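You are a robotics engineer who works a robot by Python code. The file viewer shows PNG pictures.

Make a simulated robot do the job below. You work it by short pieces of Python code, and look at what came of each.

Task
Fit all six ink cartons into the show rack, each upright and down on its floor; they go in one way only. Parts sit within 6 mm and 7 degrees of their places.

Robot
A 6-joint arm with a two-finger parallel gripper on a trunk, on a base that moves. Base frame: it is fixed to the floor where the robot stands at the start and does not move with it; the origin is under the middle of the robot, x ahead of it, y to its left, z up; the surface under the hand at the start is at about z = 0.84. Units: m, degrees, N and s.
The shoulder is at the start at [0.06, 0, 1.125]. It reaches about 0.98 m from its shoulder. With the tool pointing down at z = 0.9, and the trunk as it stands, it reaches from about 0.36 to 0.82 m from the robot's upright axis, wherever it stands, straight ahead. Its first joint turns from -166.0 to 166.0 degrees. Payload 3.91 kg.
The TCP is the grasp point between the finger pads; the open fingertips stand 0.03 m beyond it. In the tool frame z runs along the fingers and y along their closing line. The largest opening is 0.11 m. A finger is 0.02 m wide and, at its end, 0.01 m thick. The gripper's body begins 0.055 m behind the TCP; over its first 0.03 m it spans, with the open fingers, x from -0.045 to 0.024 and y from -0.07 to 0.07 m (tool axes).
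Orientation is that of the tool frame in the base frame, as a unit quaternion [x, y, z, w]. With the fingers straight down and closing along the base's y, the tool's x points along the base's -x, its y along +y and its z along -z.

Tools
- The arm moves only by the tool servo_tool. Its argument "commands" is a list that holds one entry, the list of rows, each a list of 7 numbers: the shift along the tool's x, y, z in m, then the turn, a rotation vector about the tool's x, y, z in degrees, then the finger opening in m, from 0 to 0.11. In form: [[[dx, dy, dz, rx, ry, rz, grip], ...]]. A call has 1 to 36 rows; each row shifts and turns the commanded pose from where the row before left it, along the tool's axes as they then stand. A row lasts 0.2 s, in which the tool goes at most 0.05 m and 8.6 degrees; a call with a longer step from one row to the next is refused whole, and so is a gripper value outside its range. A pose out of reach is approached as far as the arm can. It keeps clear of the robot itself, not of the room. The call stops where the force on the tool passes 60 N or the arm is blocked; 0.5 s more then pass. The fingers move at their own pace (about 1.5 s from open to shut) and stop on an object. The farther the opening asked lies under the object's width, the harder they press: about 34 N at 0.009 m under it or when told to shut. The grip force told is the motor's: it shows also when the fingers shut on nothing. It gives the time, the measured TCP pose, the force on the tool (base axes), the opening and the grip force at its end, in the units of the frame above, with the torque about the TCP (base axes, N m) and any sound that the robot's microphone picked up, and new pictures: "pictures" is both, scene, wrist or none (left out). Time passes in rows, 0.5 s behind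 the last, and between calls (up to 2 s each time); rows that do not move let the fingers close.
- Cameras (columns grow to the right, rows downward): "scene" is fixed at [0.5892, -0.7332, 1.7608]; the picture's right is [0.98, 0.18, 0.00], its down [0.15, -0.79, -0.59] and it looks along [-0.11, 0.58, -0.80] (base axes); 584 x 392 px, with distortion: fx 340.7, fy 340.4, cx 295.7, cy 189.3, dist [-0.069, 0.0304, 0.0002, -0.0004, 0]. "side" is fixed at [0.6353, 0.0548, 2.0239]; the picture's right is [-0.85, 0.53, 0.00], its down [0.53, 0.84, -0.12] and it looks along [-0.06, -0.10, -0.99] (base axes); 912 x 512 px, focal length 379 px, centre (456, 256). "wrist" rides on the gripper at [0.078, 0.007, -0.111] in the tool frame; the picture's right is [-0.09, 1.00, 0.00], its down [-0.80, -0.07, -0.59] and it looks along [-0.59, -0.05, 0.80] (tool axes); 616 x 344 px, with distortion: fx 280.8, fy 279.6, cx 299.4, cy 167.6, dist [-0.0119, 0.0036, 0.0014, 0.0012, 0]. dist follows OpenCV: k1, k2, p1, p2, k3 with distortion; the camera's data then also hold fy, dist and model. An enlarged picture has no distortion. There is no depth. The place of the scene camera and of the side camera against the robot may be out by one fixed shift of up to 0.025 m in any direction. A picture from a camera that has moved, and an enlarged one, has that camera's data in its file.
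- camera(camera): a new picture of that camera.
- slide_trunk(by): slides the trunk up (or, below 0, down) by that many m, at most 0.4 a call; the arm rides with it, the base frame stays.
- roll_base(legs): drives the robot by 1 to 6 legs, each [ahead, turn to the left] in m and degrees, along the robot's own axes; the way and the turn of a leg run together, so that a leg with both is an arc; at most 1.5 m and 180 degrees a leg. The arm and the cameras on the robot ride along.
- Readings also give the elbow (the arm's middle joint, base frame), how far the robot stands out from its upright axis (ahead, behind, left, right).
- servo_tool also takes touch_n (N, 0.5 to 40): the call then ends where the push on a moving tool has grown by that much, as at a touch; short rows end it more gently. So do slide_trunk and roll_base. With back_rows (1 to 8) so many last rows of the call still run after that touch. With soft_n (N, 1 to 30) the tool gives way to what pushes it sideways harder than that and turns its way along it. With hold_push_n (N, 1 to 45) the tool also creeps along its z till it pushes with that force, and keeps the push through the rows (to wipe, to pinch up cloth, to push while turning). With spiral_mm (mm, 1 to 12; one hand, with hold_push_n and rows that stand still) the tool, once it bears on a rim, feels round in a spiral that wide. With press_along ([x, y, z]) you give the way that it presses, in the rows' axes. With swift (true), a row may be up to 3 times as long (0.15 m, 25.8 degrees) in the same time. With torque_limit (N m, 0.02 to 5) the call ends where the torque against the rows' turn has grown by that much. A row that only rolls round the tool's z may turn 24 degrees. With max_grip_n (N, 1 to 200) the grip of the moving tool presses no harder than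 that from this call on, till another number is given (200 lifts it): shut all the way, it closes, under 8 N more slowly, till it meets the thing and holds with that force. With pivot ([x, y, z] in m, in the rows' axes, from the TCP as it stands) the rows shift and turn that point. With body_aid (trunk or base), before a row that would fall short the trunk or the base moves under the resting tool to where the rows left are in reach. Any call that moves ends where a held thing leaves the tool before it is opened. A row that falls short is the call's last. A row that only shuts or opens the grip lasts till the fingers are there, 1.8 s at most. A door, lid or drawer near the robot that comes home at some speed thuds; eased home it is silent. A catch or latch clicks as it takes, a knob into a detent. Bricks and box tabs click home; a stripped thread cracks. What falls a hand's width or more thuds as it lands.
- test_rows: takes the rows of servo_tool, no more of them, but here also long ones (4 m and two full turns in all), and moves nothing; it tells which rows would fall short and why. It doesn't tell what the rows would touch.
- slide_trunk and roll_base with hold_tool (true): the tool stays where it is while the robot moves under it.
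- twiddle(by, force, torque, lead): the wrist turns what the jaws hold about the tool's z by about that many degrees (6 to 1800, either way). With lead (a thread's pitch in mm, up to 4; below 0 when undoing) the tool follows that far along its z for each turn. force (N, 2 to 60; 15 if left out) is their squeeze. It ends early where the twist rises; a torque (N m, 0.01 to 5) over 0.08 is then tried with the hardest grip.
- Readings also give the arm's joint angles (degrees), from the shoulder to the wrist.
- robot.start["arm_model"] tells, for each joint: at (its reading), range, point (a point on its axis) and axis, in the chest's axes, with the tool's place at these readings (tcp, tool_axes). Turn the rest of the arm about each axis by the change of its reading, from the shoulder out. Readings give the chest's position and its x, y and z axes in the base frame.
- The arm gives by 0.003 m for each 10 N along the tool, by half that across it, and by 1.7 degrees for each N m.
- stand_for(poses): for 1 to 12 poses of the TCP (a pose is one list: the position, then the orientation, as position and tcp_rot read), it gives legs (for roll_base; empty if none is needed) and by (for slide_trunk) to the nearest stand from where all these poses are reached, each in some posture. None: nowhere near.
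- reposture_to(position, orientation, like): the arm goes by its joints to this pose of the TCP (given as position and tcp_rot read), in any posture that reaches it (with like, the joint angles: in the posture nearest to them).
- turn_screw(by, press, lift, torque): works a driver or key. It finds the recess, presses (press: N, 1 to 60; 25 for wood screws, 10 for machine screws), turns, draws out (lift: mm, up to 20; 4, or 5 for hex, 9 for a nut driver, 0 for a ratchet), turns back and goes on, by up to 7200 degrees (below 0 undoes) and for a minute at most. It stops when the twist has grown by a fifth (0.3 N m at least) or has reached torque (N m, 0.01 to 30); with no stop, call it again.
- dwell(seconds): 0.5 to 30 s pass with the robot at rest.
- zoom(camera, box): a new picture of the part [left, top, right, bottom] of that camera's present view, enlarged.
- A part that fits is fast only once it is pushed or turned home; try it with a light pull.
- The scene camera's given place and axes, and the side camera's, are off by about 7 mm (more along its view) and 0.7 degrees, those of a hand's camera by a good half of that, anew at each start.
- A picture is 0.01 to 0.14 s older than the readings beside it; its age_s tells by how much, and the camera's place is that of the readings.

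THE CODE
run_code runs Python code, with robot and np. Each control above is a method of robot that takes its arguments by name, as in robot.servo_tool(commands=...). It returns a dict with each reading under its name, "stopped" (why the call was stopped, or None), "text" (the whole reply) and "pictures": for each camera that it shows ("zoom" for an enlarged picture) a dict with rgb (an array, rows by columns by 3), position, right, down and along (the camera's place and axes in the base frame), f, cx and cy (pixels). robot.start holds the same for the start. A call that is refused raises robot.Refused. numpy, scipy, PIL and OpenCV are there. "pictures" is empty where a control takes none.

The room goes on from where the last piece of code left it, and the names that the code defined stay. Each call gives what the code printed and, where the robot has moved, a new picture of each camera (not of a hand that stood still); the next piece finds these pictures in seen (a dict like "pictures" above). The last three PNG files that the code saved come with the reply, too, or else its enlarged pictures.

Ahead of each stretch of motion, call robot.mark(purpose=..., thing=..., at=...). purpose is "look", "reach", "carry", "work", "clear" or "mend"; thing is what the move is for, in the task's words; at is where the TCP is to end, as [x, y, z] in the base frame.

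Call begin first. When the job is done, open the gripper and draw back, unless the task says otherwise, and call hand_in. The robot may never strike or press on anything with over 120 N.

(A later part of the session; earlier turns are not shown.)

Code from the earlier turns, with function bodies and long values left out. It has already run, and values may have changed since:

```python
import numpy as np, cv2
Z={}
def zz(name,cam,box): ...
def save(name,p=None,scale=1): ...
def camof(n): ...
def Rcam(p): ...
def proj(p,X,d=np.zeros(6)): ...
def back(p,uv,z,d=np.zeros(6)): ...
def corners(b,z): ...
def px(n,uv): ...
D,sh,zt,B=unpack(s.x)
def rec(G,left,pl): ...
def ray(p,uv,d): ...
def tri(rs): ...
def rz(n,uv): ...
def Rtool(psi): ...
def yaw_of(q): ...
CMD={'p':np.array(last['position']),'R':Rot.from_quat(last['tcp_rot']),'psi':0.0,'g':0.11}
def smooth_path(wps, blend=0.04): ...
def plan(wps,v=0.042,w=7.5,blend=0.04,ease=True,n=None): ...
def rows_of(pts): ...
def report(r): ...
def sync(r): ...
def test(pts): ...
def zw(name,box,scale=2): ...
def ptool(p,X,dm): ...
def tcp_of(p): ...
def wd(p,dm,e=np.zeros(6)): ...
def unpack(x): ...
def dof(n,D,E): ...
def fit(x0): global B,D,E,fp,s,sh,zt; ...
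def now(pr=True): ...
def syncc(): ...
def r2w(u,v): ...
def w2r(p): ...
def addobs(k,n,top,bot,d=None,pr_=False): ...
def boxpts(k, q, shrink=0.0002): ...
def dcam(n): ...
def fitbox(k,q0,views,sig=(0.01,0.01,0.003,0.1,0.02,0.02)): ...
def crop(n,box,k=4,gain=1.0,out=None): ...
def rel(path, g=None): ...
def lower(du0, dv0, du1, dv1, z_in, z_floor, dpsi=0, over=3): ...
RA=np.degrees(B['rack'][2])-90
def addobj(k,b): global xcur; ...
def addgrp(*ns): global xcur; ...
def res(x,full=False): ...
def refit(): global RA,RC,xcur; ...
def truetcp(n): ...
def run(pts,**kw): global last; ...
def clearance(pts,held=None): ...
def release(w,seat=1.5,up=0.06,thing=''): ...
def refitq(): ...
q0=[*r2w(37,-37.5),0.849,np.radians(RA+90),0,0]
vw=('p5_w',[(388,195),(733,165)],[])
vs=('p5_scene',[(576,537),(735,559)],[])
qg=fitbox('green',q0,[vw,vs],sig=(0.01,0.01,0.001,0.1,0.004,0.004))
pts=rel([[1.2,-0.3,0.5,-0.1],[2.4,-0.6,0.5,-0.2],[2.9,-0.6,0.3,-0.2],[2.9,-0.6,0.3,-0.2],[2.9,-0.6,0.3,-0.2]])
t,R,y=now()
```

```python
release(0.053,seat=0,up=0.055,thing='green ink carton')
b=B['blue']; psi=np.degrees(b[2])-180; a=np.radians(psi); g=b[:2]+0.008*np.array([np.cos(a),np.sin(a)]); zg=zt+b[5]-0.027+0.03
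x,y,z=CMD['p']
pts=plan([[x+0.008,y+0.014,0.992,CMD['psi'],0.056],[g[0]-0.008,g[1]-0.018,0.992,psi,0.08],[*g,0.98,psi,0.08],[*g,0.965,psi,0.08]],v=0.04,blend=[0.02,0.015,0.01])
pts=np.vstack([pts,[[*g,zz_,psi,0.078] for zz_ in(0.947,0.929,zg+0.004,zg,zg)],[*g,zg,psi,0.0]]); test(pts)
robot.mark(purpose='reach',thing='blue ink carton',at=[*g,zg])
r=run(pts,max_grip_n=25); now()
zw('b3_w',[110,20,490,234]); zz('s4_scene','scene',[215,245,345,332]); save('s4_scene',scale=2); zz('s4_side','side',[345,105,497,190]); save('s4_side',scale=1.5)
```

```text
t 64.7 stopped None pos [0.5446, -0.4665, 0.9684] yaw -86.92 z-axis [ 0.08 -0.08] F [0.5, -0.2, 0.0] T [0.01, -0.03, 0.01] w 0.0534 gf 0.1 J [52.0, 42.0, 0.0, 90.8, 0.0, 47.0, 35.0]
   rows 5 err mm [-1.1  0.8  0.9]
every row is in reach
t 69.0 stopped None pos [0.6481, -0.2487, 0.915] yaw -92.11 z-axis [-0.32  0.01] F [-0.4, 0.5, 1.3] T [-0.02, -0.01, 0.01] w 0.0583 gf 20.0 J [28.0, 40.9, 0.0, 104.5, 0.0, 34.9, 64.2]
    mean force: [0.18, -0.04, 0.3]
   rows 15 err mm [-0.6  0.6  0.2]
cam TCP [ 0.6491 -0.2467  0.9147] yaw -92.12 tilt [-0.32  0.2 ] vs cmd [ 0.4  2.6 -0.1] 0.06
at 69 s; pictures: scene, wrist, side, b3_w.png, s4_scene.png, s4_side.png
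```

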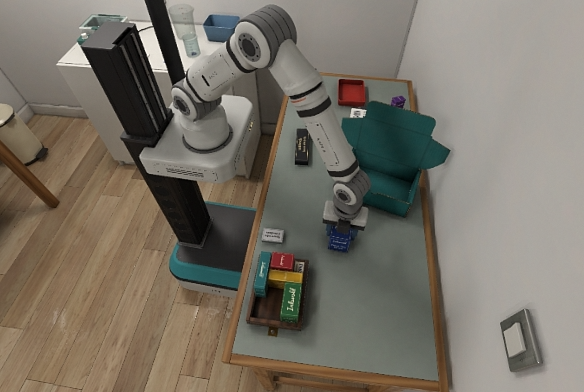

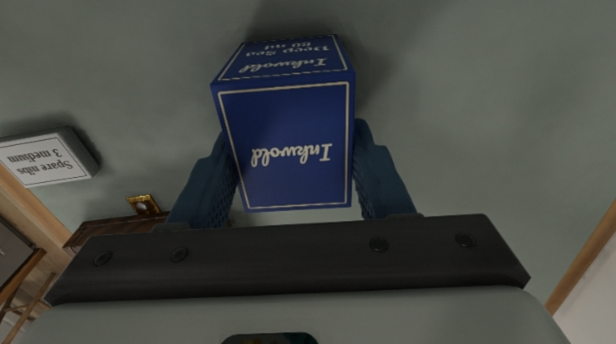

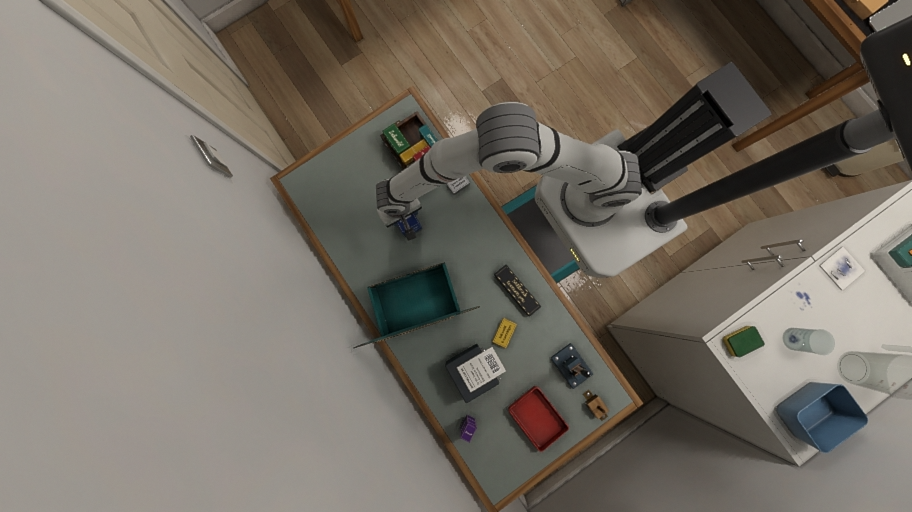

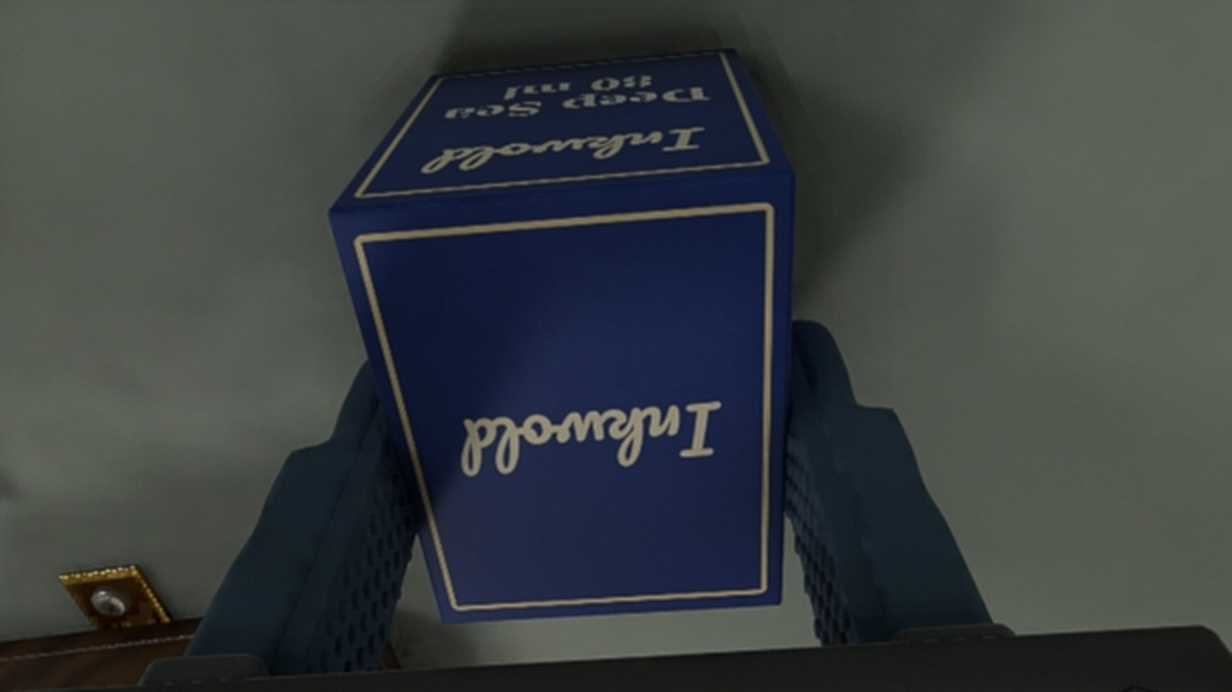

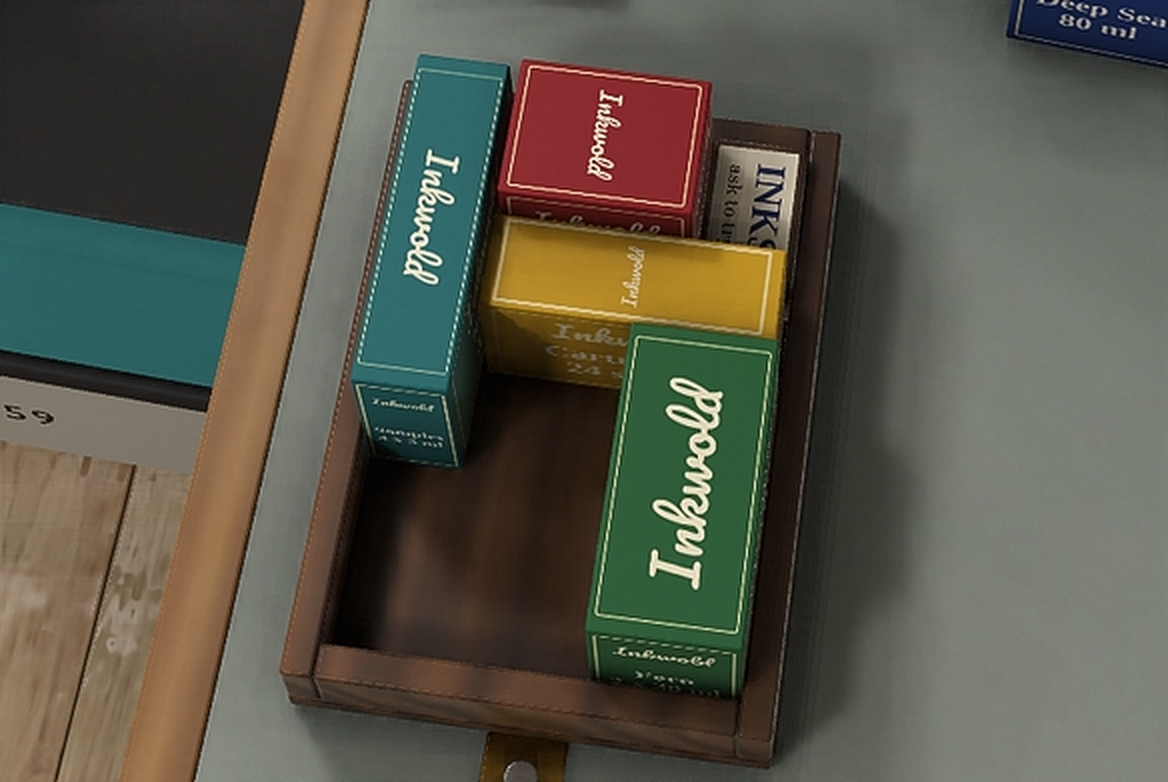

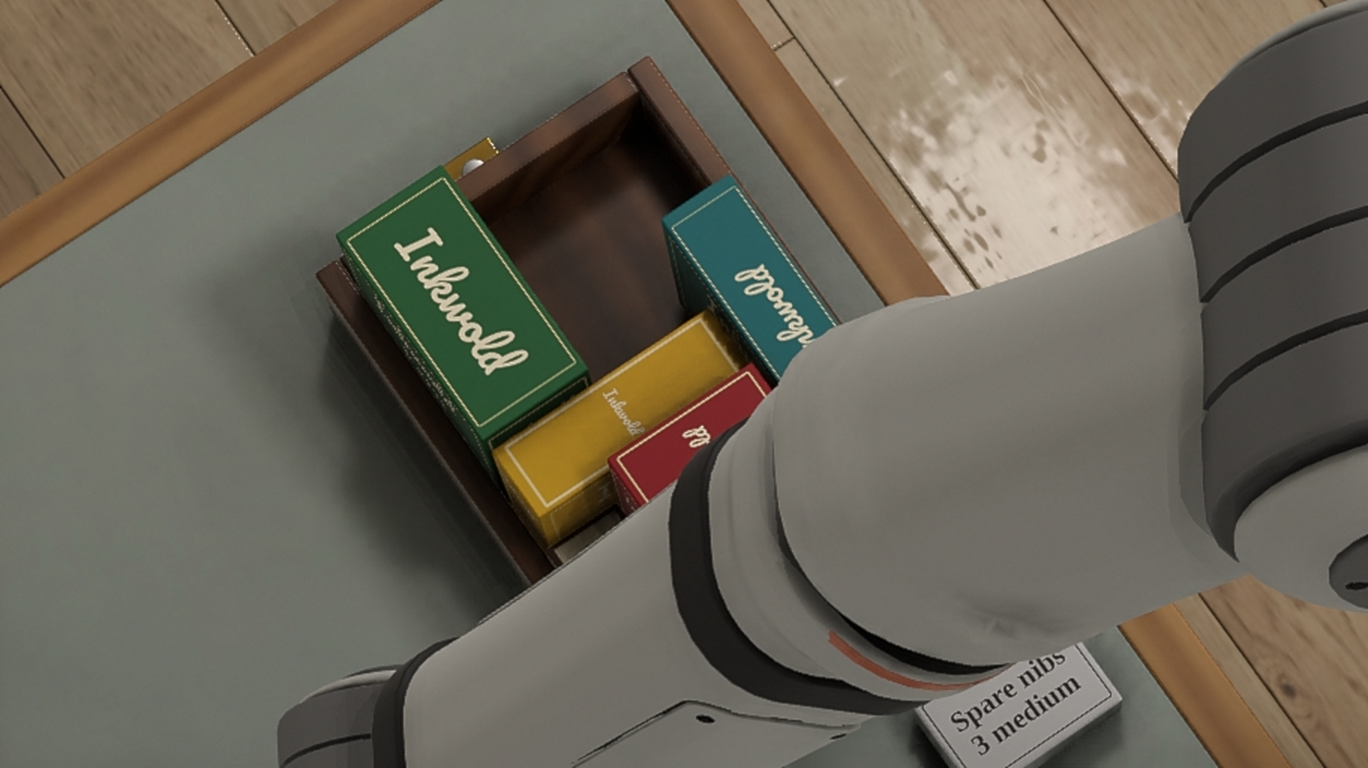

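```python
qb=fitbox('blue',[*B['blue'][:2],zt,B['blue'][2],0,0],[('b3_w',[(327,212),(796,168),(782,604),(443,624)],[(432,76),(735,47)])])
tb,Rb=tcp_of(Z['b3_w']); off=Rb.T@(qb[:3]-tb); print('in hand',off*1000)
q=r2w(-25+off[0]*1000,-55.5); x,y,_=CMD['p']; pe=RA
pts=plan([[x,y,1.025,CMD['psi'],0],[q[0]+0.014,q[1]+0.02,1.025,pe,0],[*q,1.018,pe,0],[*q,1.002,pe,0]],blend=[0.05,0.012,0.01],v=0.042,w=8)
pts=np.vstack([pts,[[*q,z,pe,0] for z in(0.986,0.97,0.959)]]); test(pts)
robot.mark(purpose='carry',thing='blue ink carton',at=[*r2w(-22.5+off[0]*1000,-53),0.923])
r=run(pts); now()
zw('h5_w',[110,10,510,234]); zz('h5_scene','scene',[215,255,345,342]); save('h5_scene',scale=2); zz('h5_side','side',[345,105,497,190]); save('h5_side',scale=1.5)
```

```text
blue bottom [ 0.6493 -0.2383  0.8418] rack [153.15 184.99] top rack [153.34 184.89] yaw 87.99 (vs rack -4.72) tilt [0.08 0.16] rms 1.08
in hand [ 8.1827  0.3059 72.9449]
every row is in reach
t 73.6 stopped None pos [0.4887, -0.4877, 0.9578] yaw 2.86 z-axis [-0.34 -0.12] F [0.3, -0.7, -2.7] T [0.01, -0.03, -0.02] w 0.0583 gf 19.8 J [57.4, 41.0, 0.0, 94.6, -0.4, 44.4, -59.8]
   rows 20 err mm [-2.2 -1.2 -1.2]
cam TCP [ 0.4909 -0.4855  0.9593] yaw 2.66 tilt [-0.24 -0.13] vs cmd [0.  1.  0.3] -0.04
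at 74 s; pictures: scene, wrist, side, h5_w.png, h5_scene.png, h5_side.png
```

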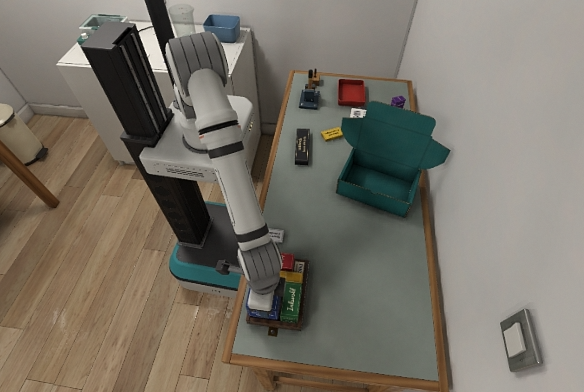

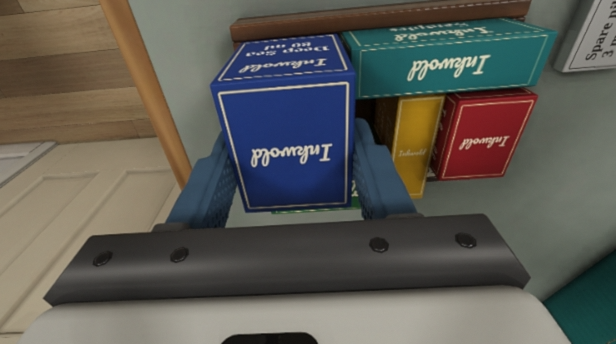

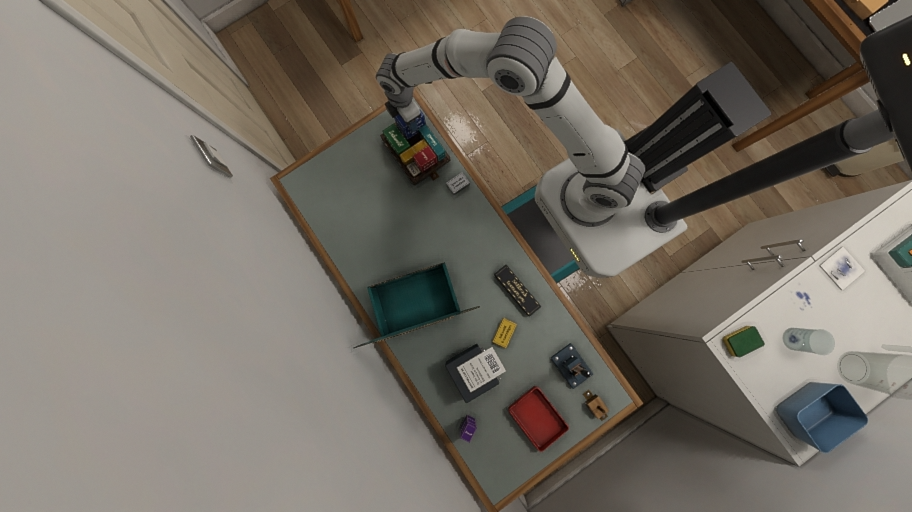

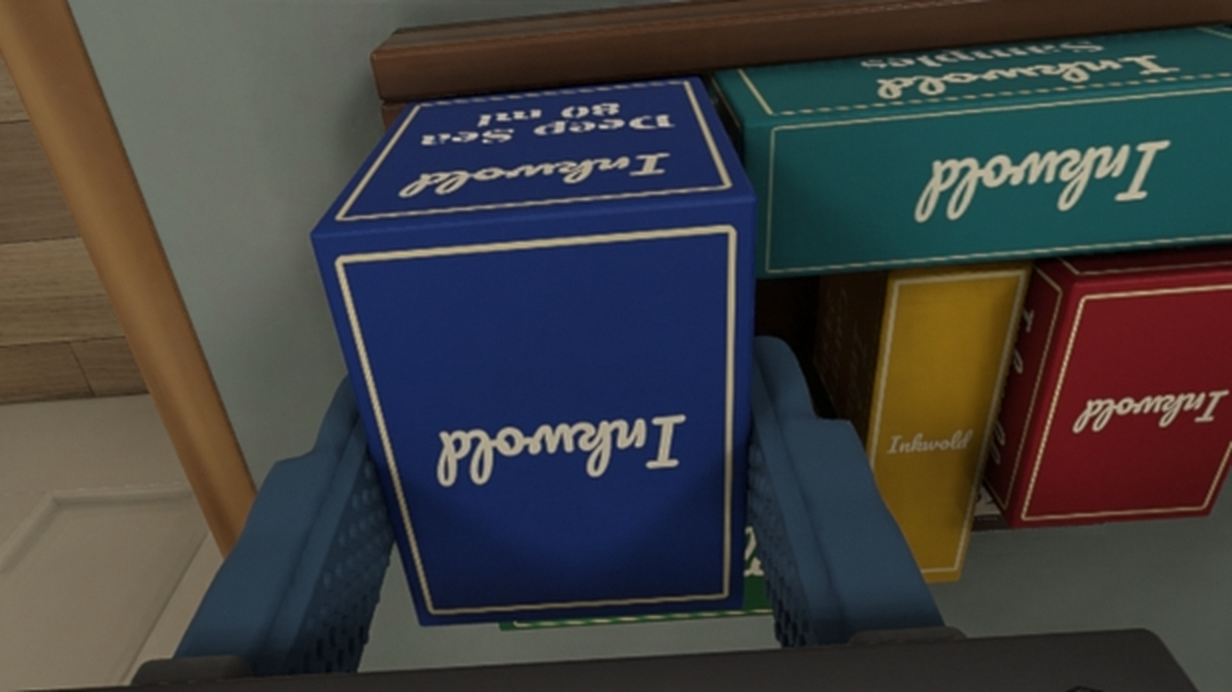

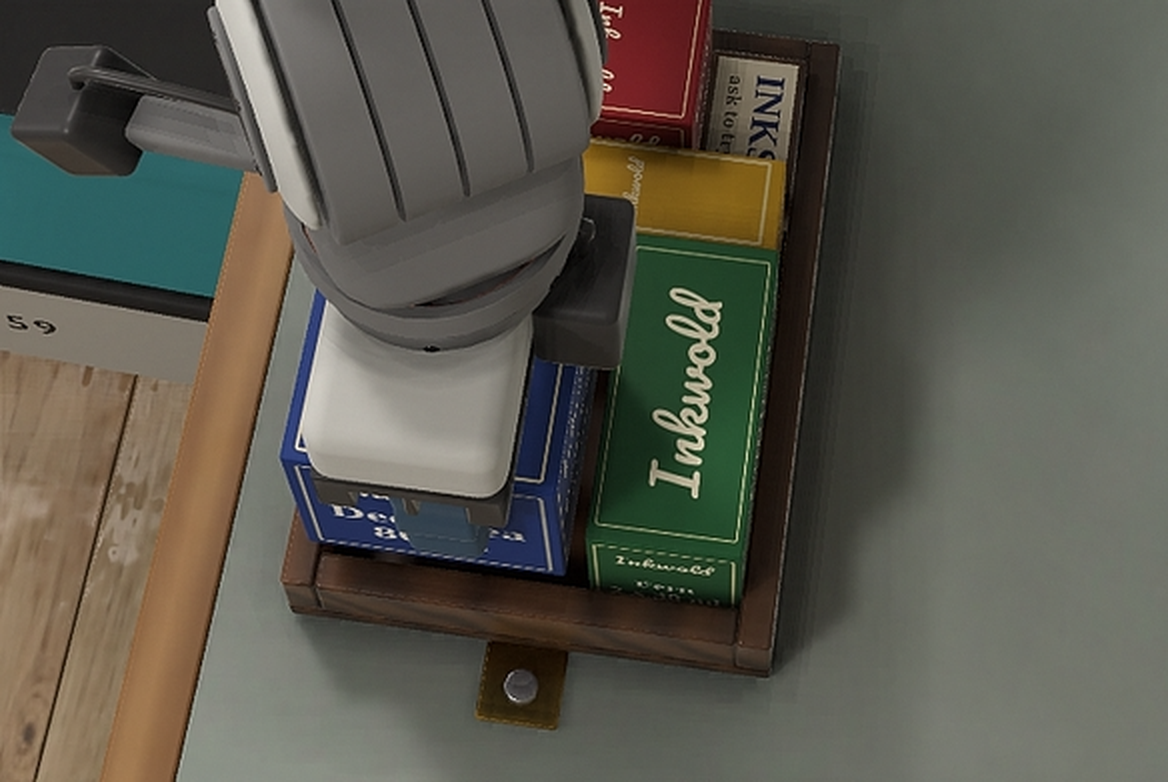

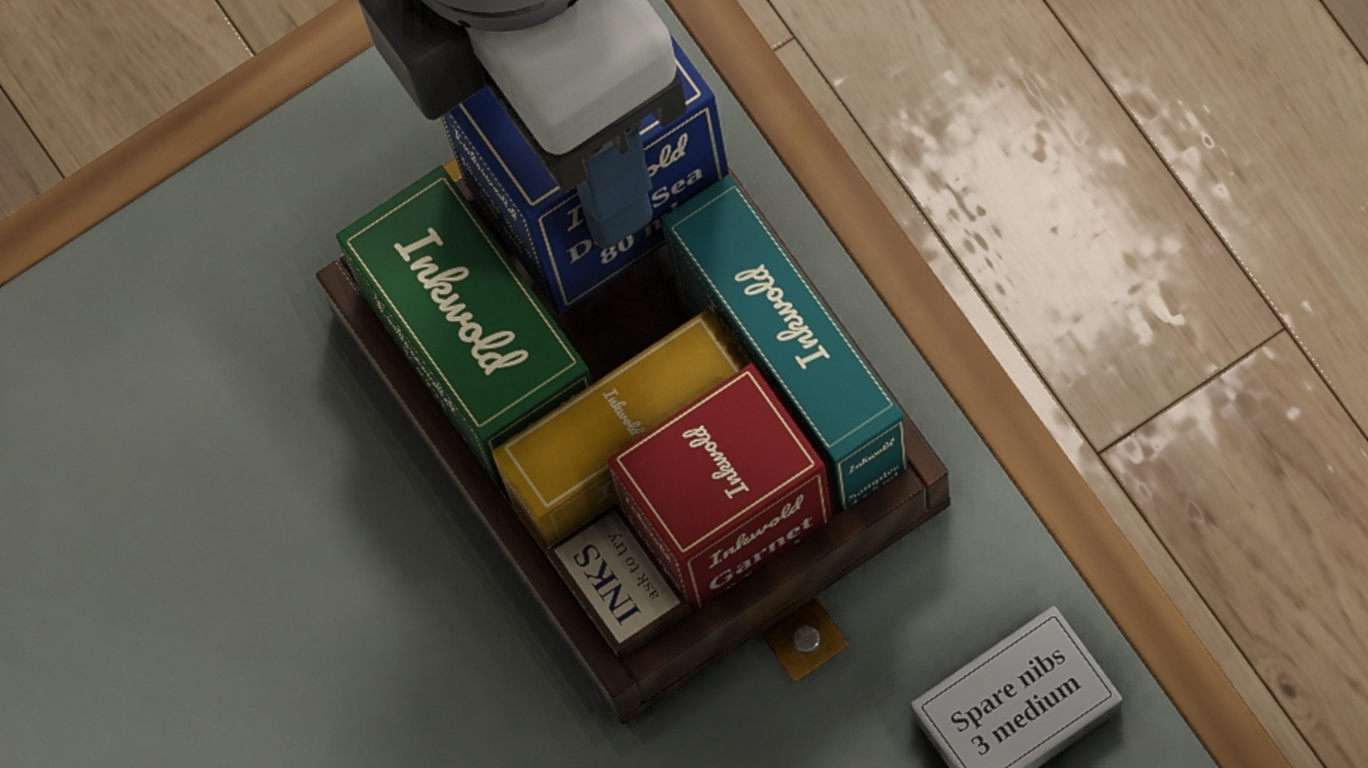

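```python
addgrp('h5_w'); addobj('greenP',[*r2w(38.5,-37.3),np.radians(RA+90),0.088,0.043,0.0696])
addobs('greenP','s4_scene',[(632,323),(778,340),(745,648),(586,627)],[],pr_=True)
addobs('greenP','s4_side',[(336,235),(442,165),(588,370),(483,440)],[],pr_=True)
addobs('greenP','h5_w',[(500,630)],[],pr_=True)
addobs('rack','h5_w',[(371,55)],[(399,29)],pr_=True)
addobs('goldP','h5_w',[(958,581)],[],pr_=True)
addobs('redP','h5_w',[(1011,528),(1211,517)],[],pr_=True)
addobs('tealP','h5_w',[(743,125)],[],pr_=True)
refit(); t,R=truetcp('h5_w'); print(t,w2r(t))
q0=[*r2w(-25,-55.5),0.886,np.radians(RA),0,0]
vw=('h5_w',[(311,234),(756,196),(743,610),(421,627)],[(412,103),(698,76)]); vs=('h5_scene',[(280,455),(558,492)],[(308,541),(565,576)]); vd=('h5_side',[(534,214),(715,97)],[(562,313)])
fitbox('blue',q0,[vw]); fitbox('blue',q0,[vs,vd]); qg=fitbox('blue',q0,[vw,vs,vd])
print(np.array([[*w2r(p),p[2]*1000] for p in boxpts('blue',qg)]).round(1))
for k in('tealP','goldP','greenP','inner'): print(k,np.array([w2r(p) for p in corners(B[k],0)]).round(1).tolist())
```

```text
greenP s4_scene 1 0 [ 0.4 -0.1]
greenP s4_scene 1 3 [1.1 0.8]
greenP s4_scene 1 2 [-1.6  2.2]
greenP s4_scene 1 1 [-0.4  2.2]
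greenP s4_side 1 2 [-0.9 -1.4]
greenP s4_side 1 1 [-0.7 -1.1]
greenP s4_side 1 0 [-0.7 -0.9]
greenP s4_side 1 3 [-1.9 -0.4]
greenP h5_w 1 2 [-1.9 -1.6]
rack h5_w 1 1 [-1.9 -3.6]
rack h5_w 0 1 [-2.3 -1.9]
goldP h5_w 1 0 [-0.9 -0.9]
redP h5_w 1 3 [-0.5 -2.8]
redP h5_w 1 0 [-1.4 -3.2]
tealP h5_w 1 1 [ 0.8 -4.5]
side [ 0.0132 -0.0107 -0.0198] [ 0.1087 -0.2287  0.1165]
scene [ 0.0145 -0.0128 -0.0145] [ 0.5329 -0.1041 -0.2743]
w [0.0029 0.0039 0.0031] [ 0.2611  0.0067 -0.0971]
zt 0.8407778371823993 fp [0.0097 0.0008 0.0297]
[[ 0.5  -0.14 -0.51  0.05  0.03 -0.03]
 [ 0.62  0.23  0.33 -0.05 -0.1   0.08]
 [-0.05  0.62  0.56  0.01 -0.01  0.02]
 [-1.08  0.25 -0.29 -0.01  0.01 -0.05]
 [-0.02 -1.96 -0.18  0.03  0.02  0.01]
 [-0.07  0.11 -0.17 -0.   -0.01  0.01]
 [-0.13  0.28 -0.24 -0.01  0.01  0.05]
 [ 0.16  0.07  0.38  0.   -0.02 -0.08]
 [-0.72 -0.21  0.58 -0.    0.01  0.  ]
 [ 0.35  0.05 -0.2  -0.02 -0.    0.02]
 [ 0.99 -0.16  0.11 -0.   -0.   -0.  ]
 [-0.83 -0.04 -0.19 -0.06  0.01  0.  ]]
teal [ 0.737  -0.3527] 153.31 [102.8  27.9  64.2]
blue [ 0.649  -0.2412] 87.83 [72.8 58.  71.3]
green [ 0.5068 -0.1966] 178.08 [87.7 43.  61.4]
red [ 0.431  -0.0433] 67.96 [57.8 42.7 68.9]
purple [0.8121 0.3654] 30.65 [43.  27.8 80.2]
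gold [0.805  0.4398] 14.19 [87.9 27.9 54.7]
rack [ 0.5052 -0.4301] 92.72 [184.8 139.7  30.2]
inner [ 0.5051 -0.4302] 92.64 [166.4 119.7  30.4]
post [ 0.5476 -0.3674] 92.58 [44.2 28.9 37.1]
label [ 0.5477 -0.3676] 92.64 [40.2 25.2 37.3]
redP [ 0.5033 -0.3691] 2.53 [57.4 42.6 76.8]
tealP [ 0.4577 -0.4021] 92.6 [102.5  27.6  72.8]
goldP [ 0.5188 -0.4059] 2.6 [87.7 27.8 62.8]
greenP [ 0.5452 -0.4649] 93.02 [87.5 42.8 69.5]
rms 0.7528523364966545
('red', 'gr_scene', 1, np.int64(2)) [-2.377   1.7267]
('rack', 'h1_w', 0, 0) [ 2.4356 -1.1135]
('redP', 'r1_side', 1, 0) [-2.9218  1.2277]
('redP', 'h2_side', 1, 0) [-2.9218  1.2277]
('red2_w', -1, 1, (957, 640)) [-0.3676 -2.7461]
[ 0.49   -0.4857  0.9591] [-17.768  -54.8279]
blue bottom [ 0.4815 -0.4858  0.8861] rack [-26.31 -54.49] top rack [-25.81 -54.77] yaw 2.70 (vs rack -0.02) tilt [0.2  0.41] rms 1.28
blue bottom [ 0.4815 -0.4865  0.885 ] rack [-26.31 -55.25] top rack [-25.77 -54.66] yaw 3.37 (vs rack 0.65) tilt [-0.5   0.41] rms 2.34
blue bottom [ 0.4817 -0.486   0.8858] rack [-26.12 -54.8 ] top rack [-25.68 -54.74] yaw 2.77 (vs rack 0.05) tilt [-0.06  0.35] rms 2.05
[[ 10.3 -25.9 885.5]
 [-62.5 -25.9 886. ]
 [-62.5 -83.7 886. ]
 [ 10.3 -83.7 885.6]
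 [ 10.7 -25.8 957. ]
 [-62.1 -25.9 957.5]
 [-62.1 -83.7 957.5]
 [ 10.7 -83.6 957.1]]
tealP [[-59.8, 81.5], [-60.0, -21.0], [-32.4, -21.0], [-32.2, 81.5]]
goldP [[58.6, 37.3], [-29.1, 37.5], [-29.2, 9.7], [58.6, 9.5]]
greenP [[16.7, 7.0], [17.1, -80.6], [59.9, -80.3], [59.5, 7.2]]
inner [[-59.8, 83.1], [-60.0, -83.3], [59.6, -83.5], [59.9, 83.0]]
at 74 s; pictures: none, as the robot has not moved
```

```python
pts=rel(lower(4.5,2.7,-0.6,-1.2,14.5,37.0,dpsi=0,over=1.5))
r=run(pts,touch_n=6); t,R,y=now(); print(w2r(t))
zw('p7_w',[110,10,510,234]); zz('p7_scene','scene',[215,255,345,342]); save('p7_scene',scale=2); zz('p7_side','side',[345,105,497,190]); save('p7_side',scale=1.5)
```

```text
t 76.2 stopped None pos [0.4941, -0.4838, 0.9231] yaw 2.75 z-axis [-0.11 -0.23] F [-0.3, 2.1, 3.1] T [-0.05, -0.03, -0.12] w 0.0583 gf 20.1 J [57.0, 44.6, 0.0, 94.7, -0.3, 40.6, -59.5]
   rows 12 err mm [-0.6  1.   2.1]
cam TCP [ 0.4947 -0.484   0.923 ] yaw 2.69 tilt [-0.21 -0.21] vs cmd [0.1 0.8 2. ] -0.01
[-12.9846 -53.418 ]
at 76 s; pictures: scene, wrist, side, p7_w.png, p7_scene.png, p7_side.png
```

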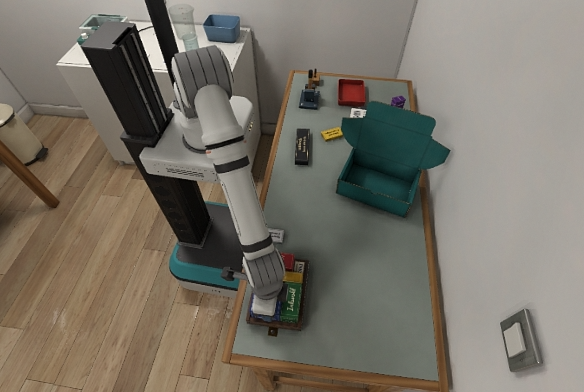

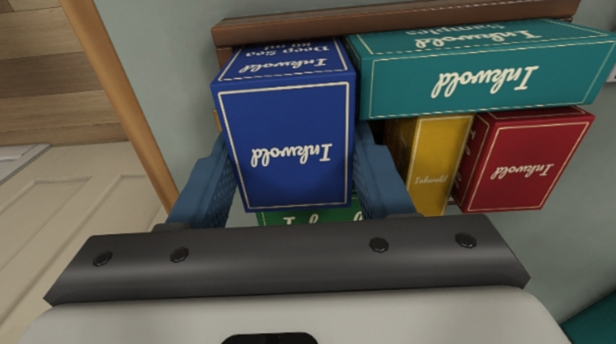

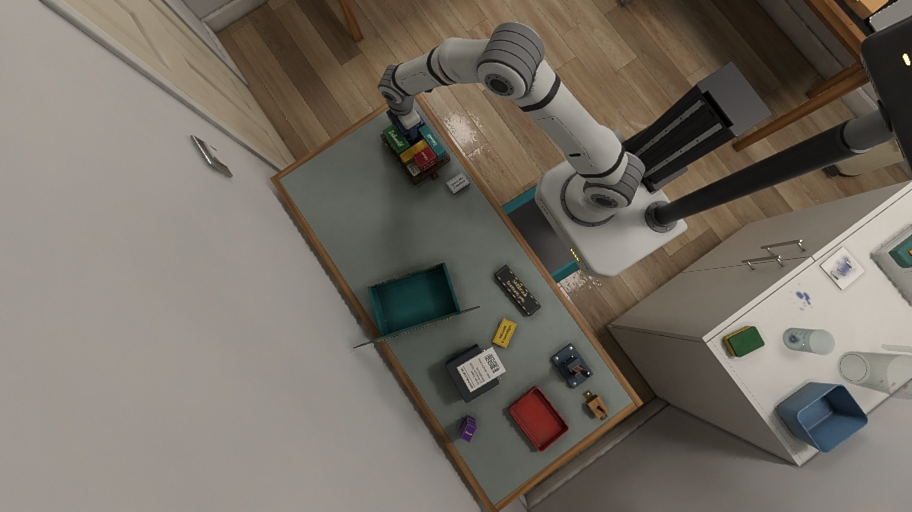

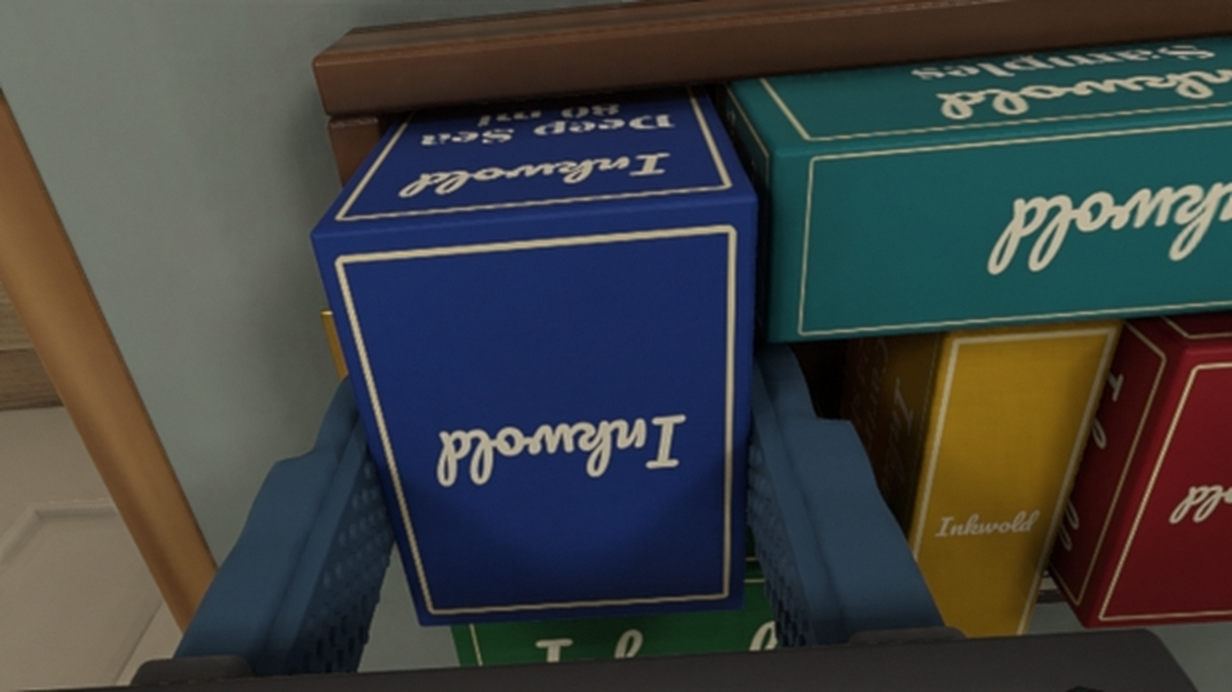

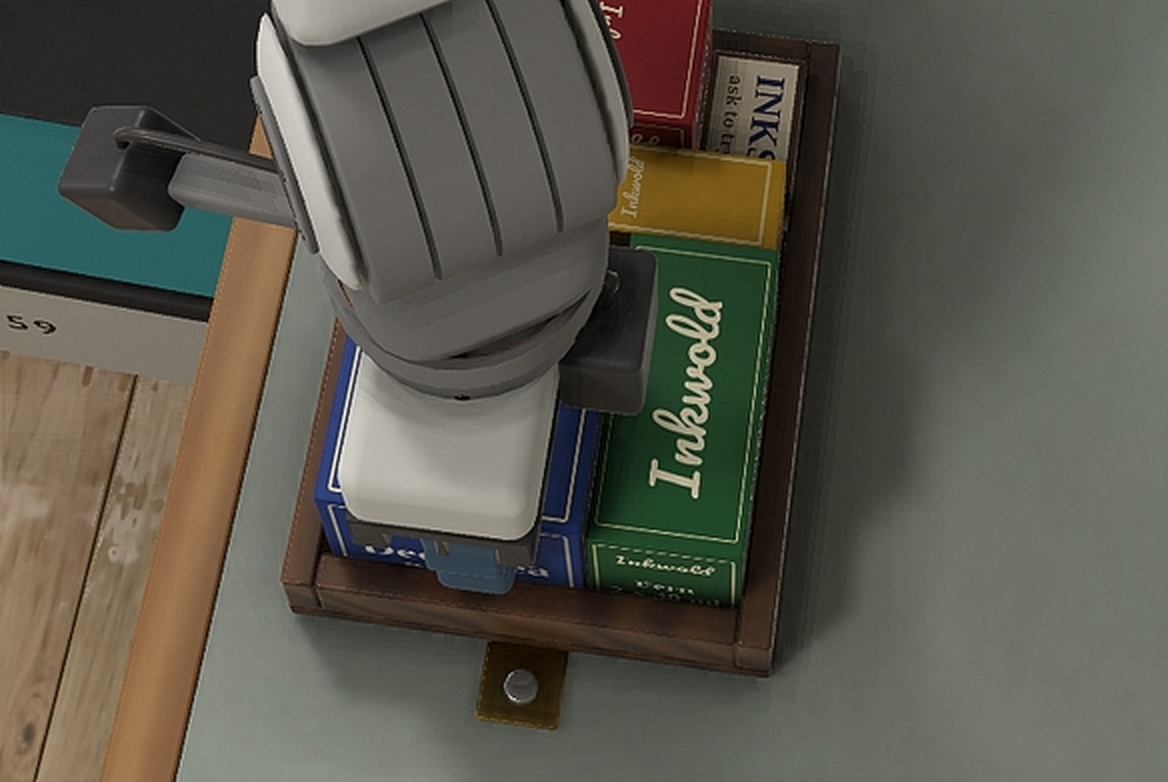

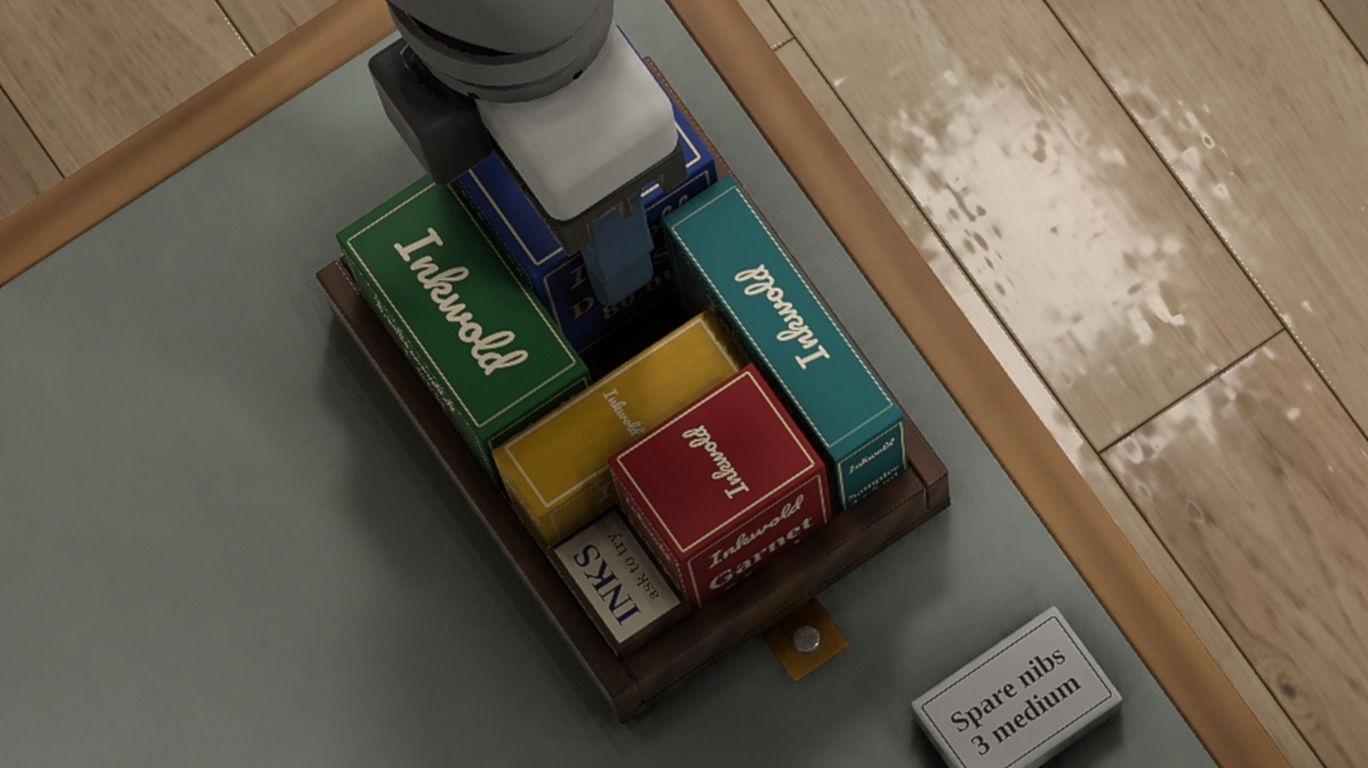

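```python
release(0.067,seat=0,up=0.055,thing='blue ink carton')
b=B['purple']; psi=np.degrees(b[2])-90; g=b[:2].copy()
x,y,z=CMD['p']
way=plan([[x+0.001,y+0.02,1.015,CMD['psi']-2,0.067],[0.505,-0.02,1.07,-28,0.065],[0.52,0.17,1.07,-42,0.065],[*g,1.04,psi,0.063],[*g,0.985,psi,0.063]],blend=[0.03,0.1,0.08,0.025],v=0.045)
print(len(way),clearance(way)); test(way)
robot.mark(purpose='reach',thing='purple ink carton',at=[*g,0.939])
r=run(way); now()
zw('u1_w',[170,30,430,190]); zz('s5_scene','scene',[215,245,345,332]); save('s5_scene',scale=2); zz('s5_side','side',[345,105,497,190]); save('s5_side',scale=1.5)
```

```text
t 78.3 stopped None pos [0.4935, -0.4844, 0.9747] yaw 2.63 z-axis [-0.23 -0.12] F [-0.5, 1.0, -0.1] T [0.01, 0.04, 0.01] w 0.0677 gf 0.1 J [56.9, 39.7, 0.0, 94.0, -0.4, 46.4, -59.3]
   rows 5 err mm [-1.2  0.4 -1.3]
26 [0.057 0.104 0.1   0.078 0.089 0.154 0.226 0.271 0.187 0.093 0.085 0.04 ]
every row is in reach
t 83.9 stopped None pos [0.8109, 0.3658, 0.9843] yaw -59.33 z-axis [-0.3   0.17] F [0.3, -0.3, -0.1] T [0.0, 0.0, 0.0] w 0.0628 gf 0.1 J [-29.9, 61.5, 0.0, 48.8, 0.3, 69.7, 89.1]
   rows 26 err mm [-1.2  0.4 -0.7]
cam TCP [0.8111 0.3648 0.9848] yaw -59.20 tilt [-0.25  0.25] vs cmd [-0.9 -0.6 -0.2] 0.15
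at 84 s; pictures: scene, wrist, side, u1_w.png, s5_scene.png, s5_side.png
```

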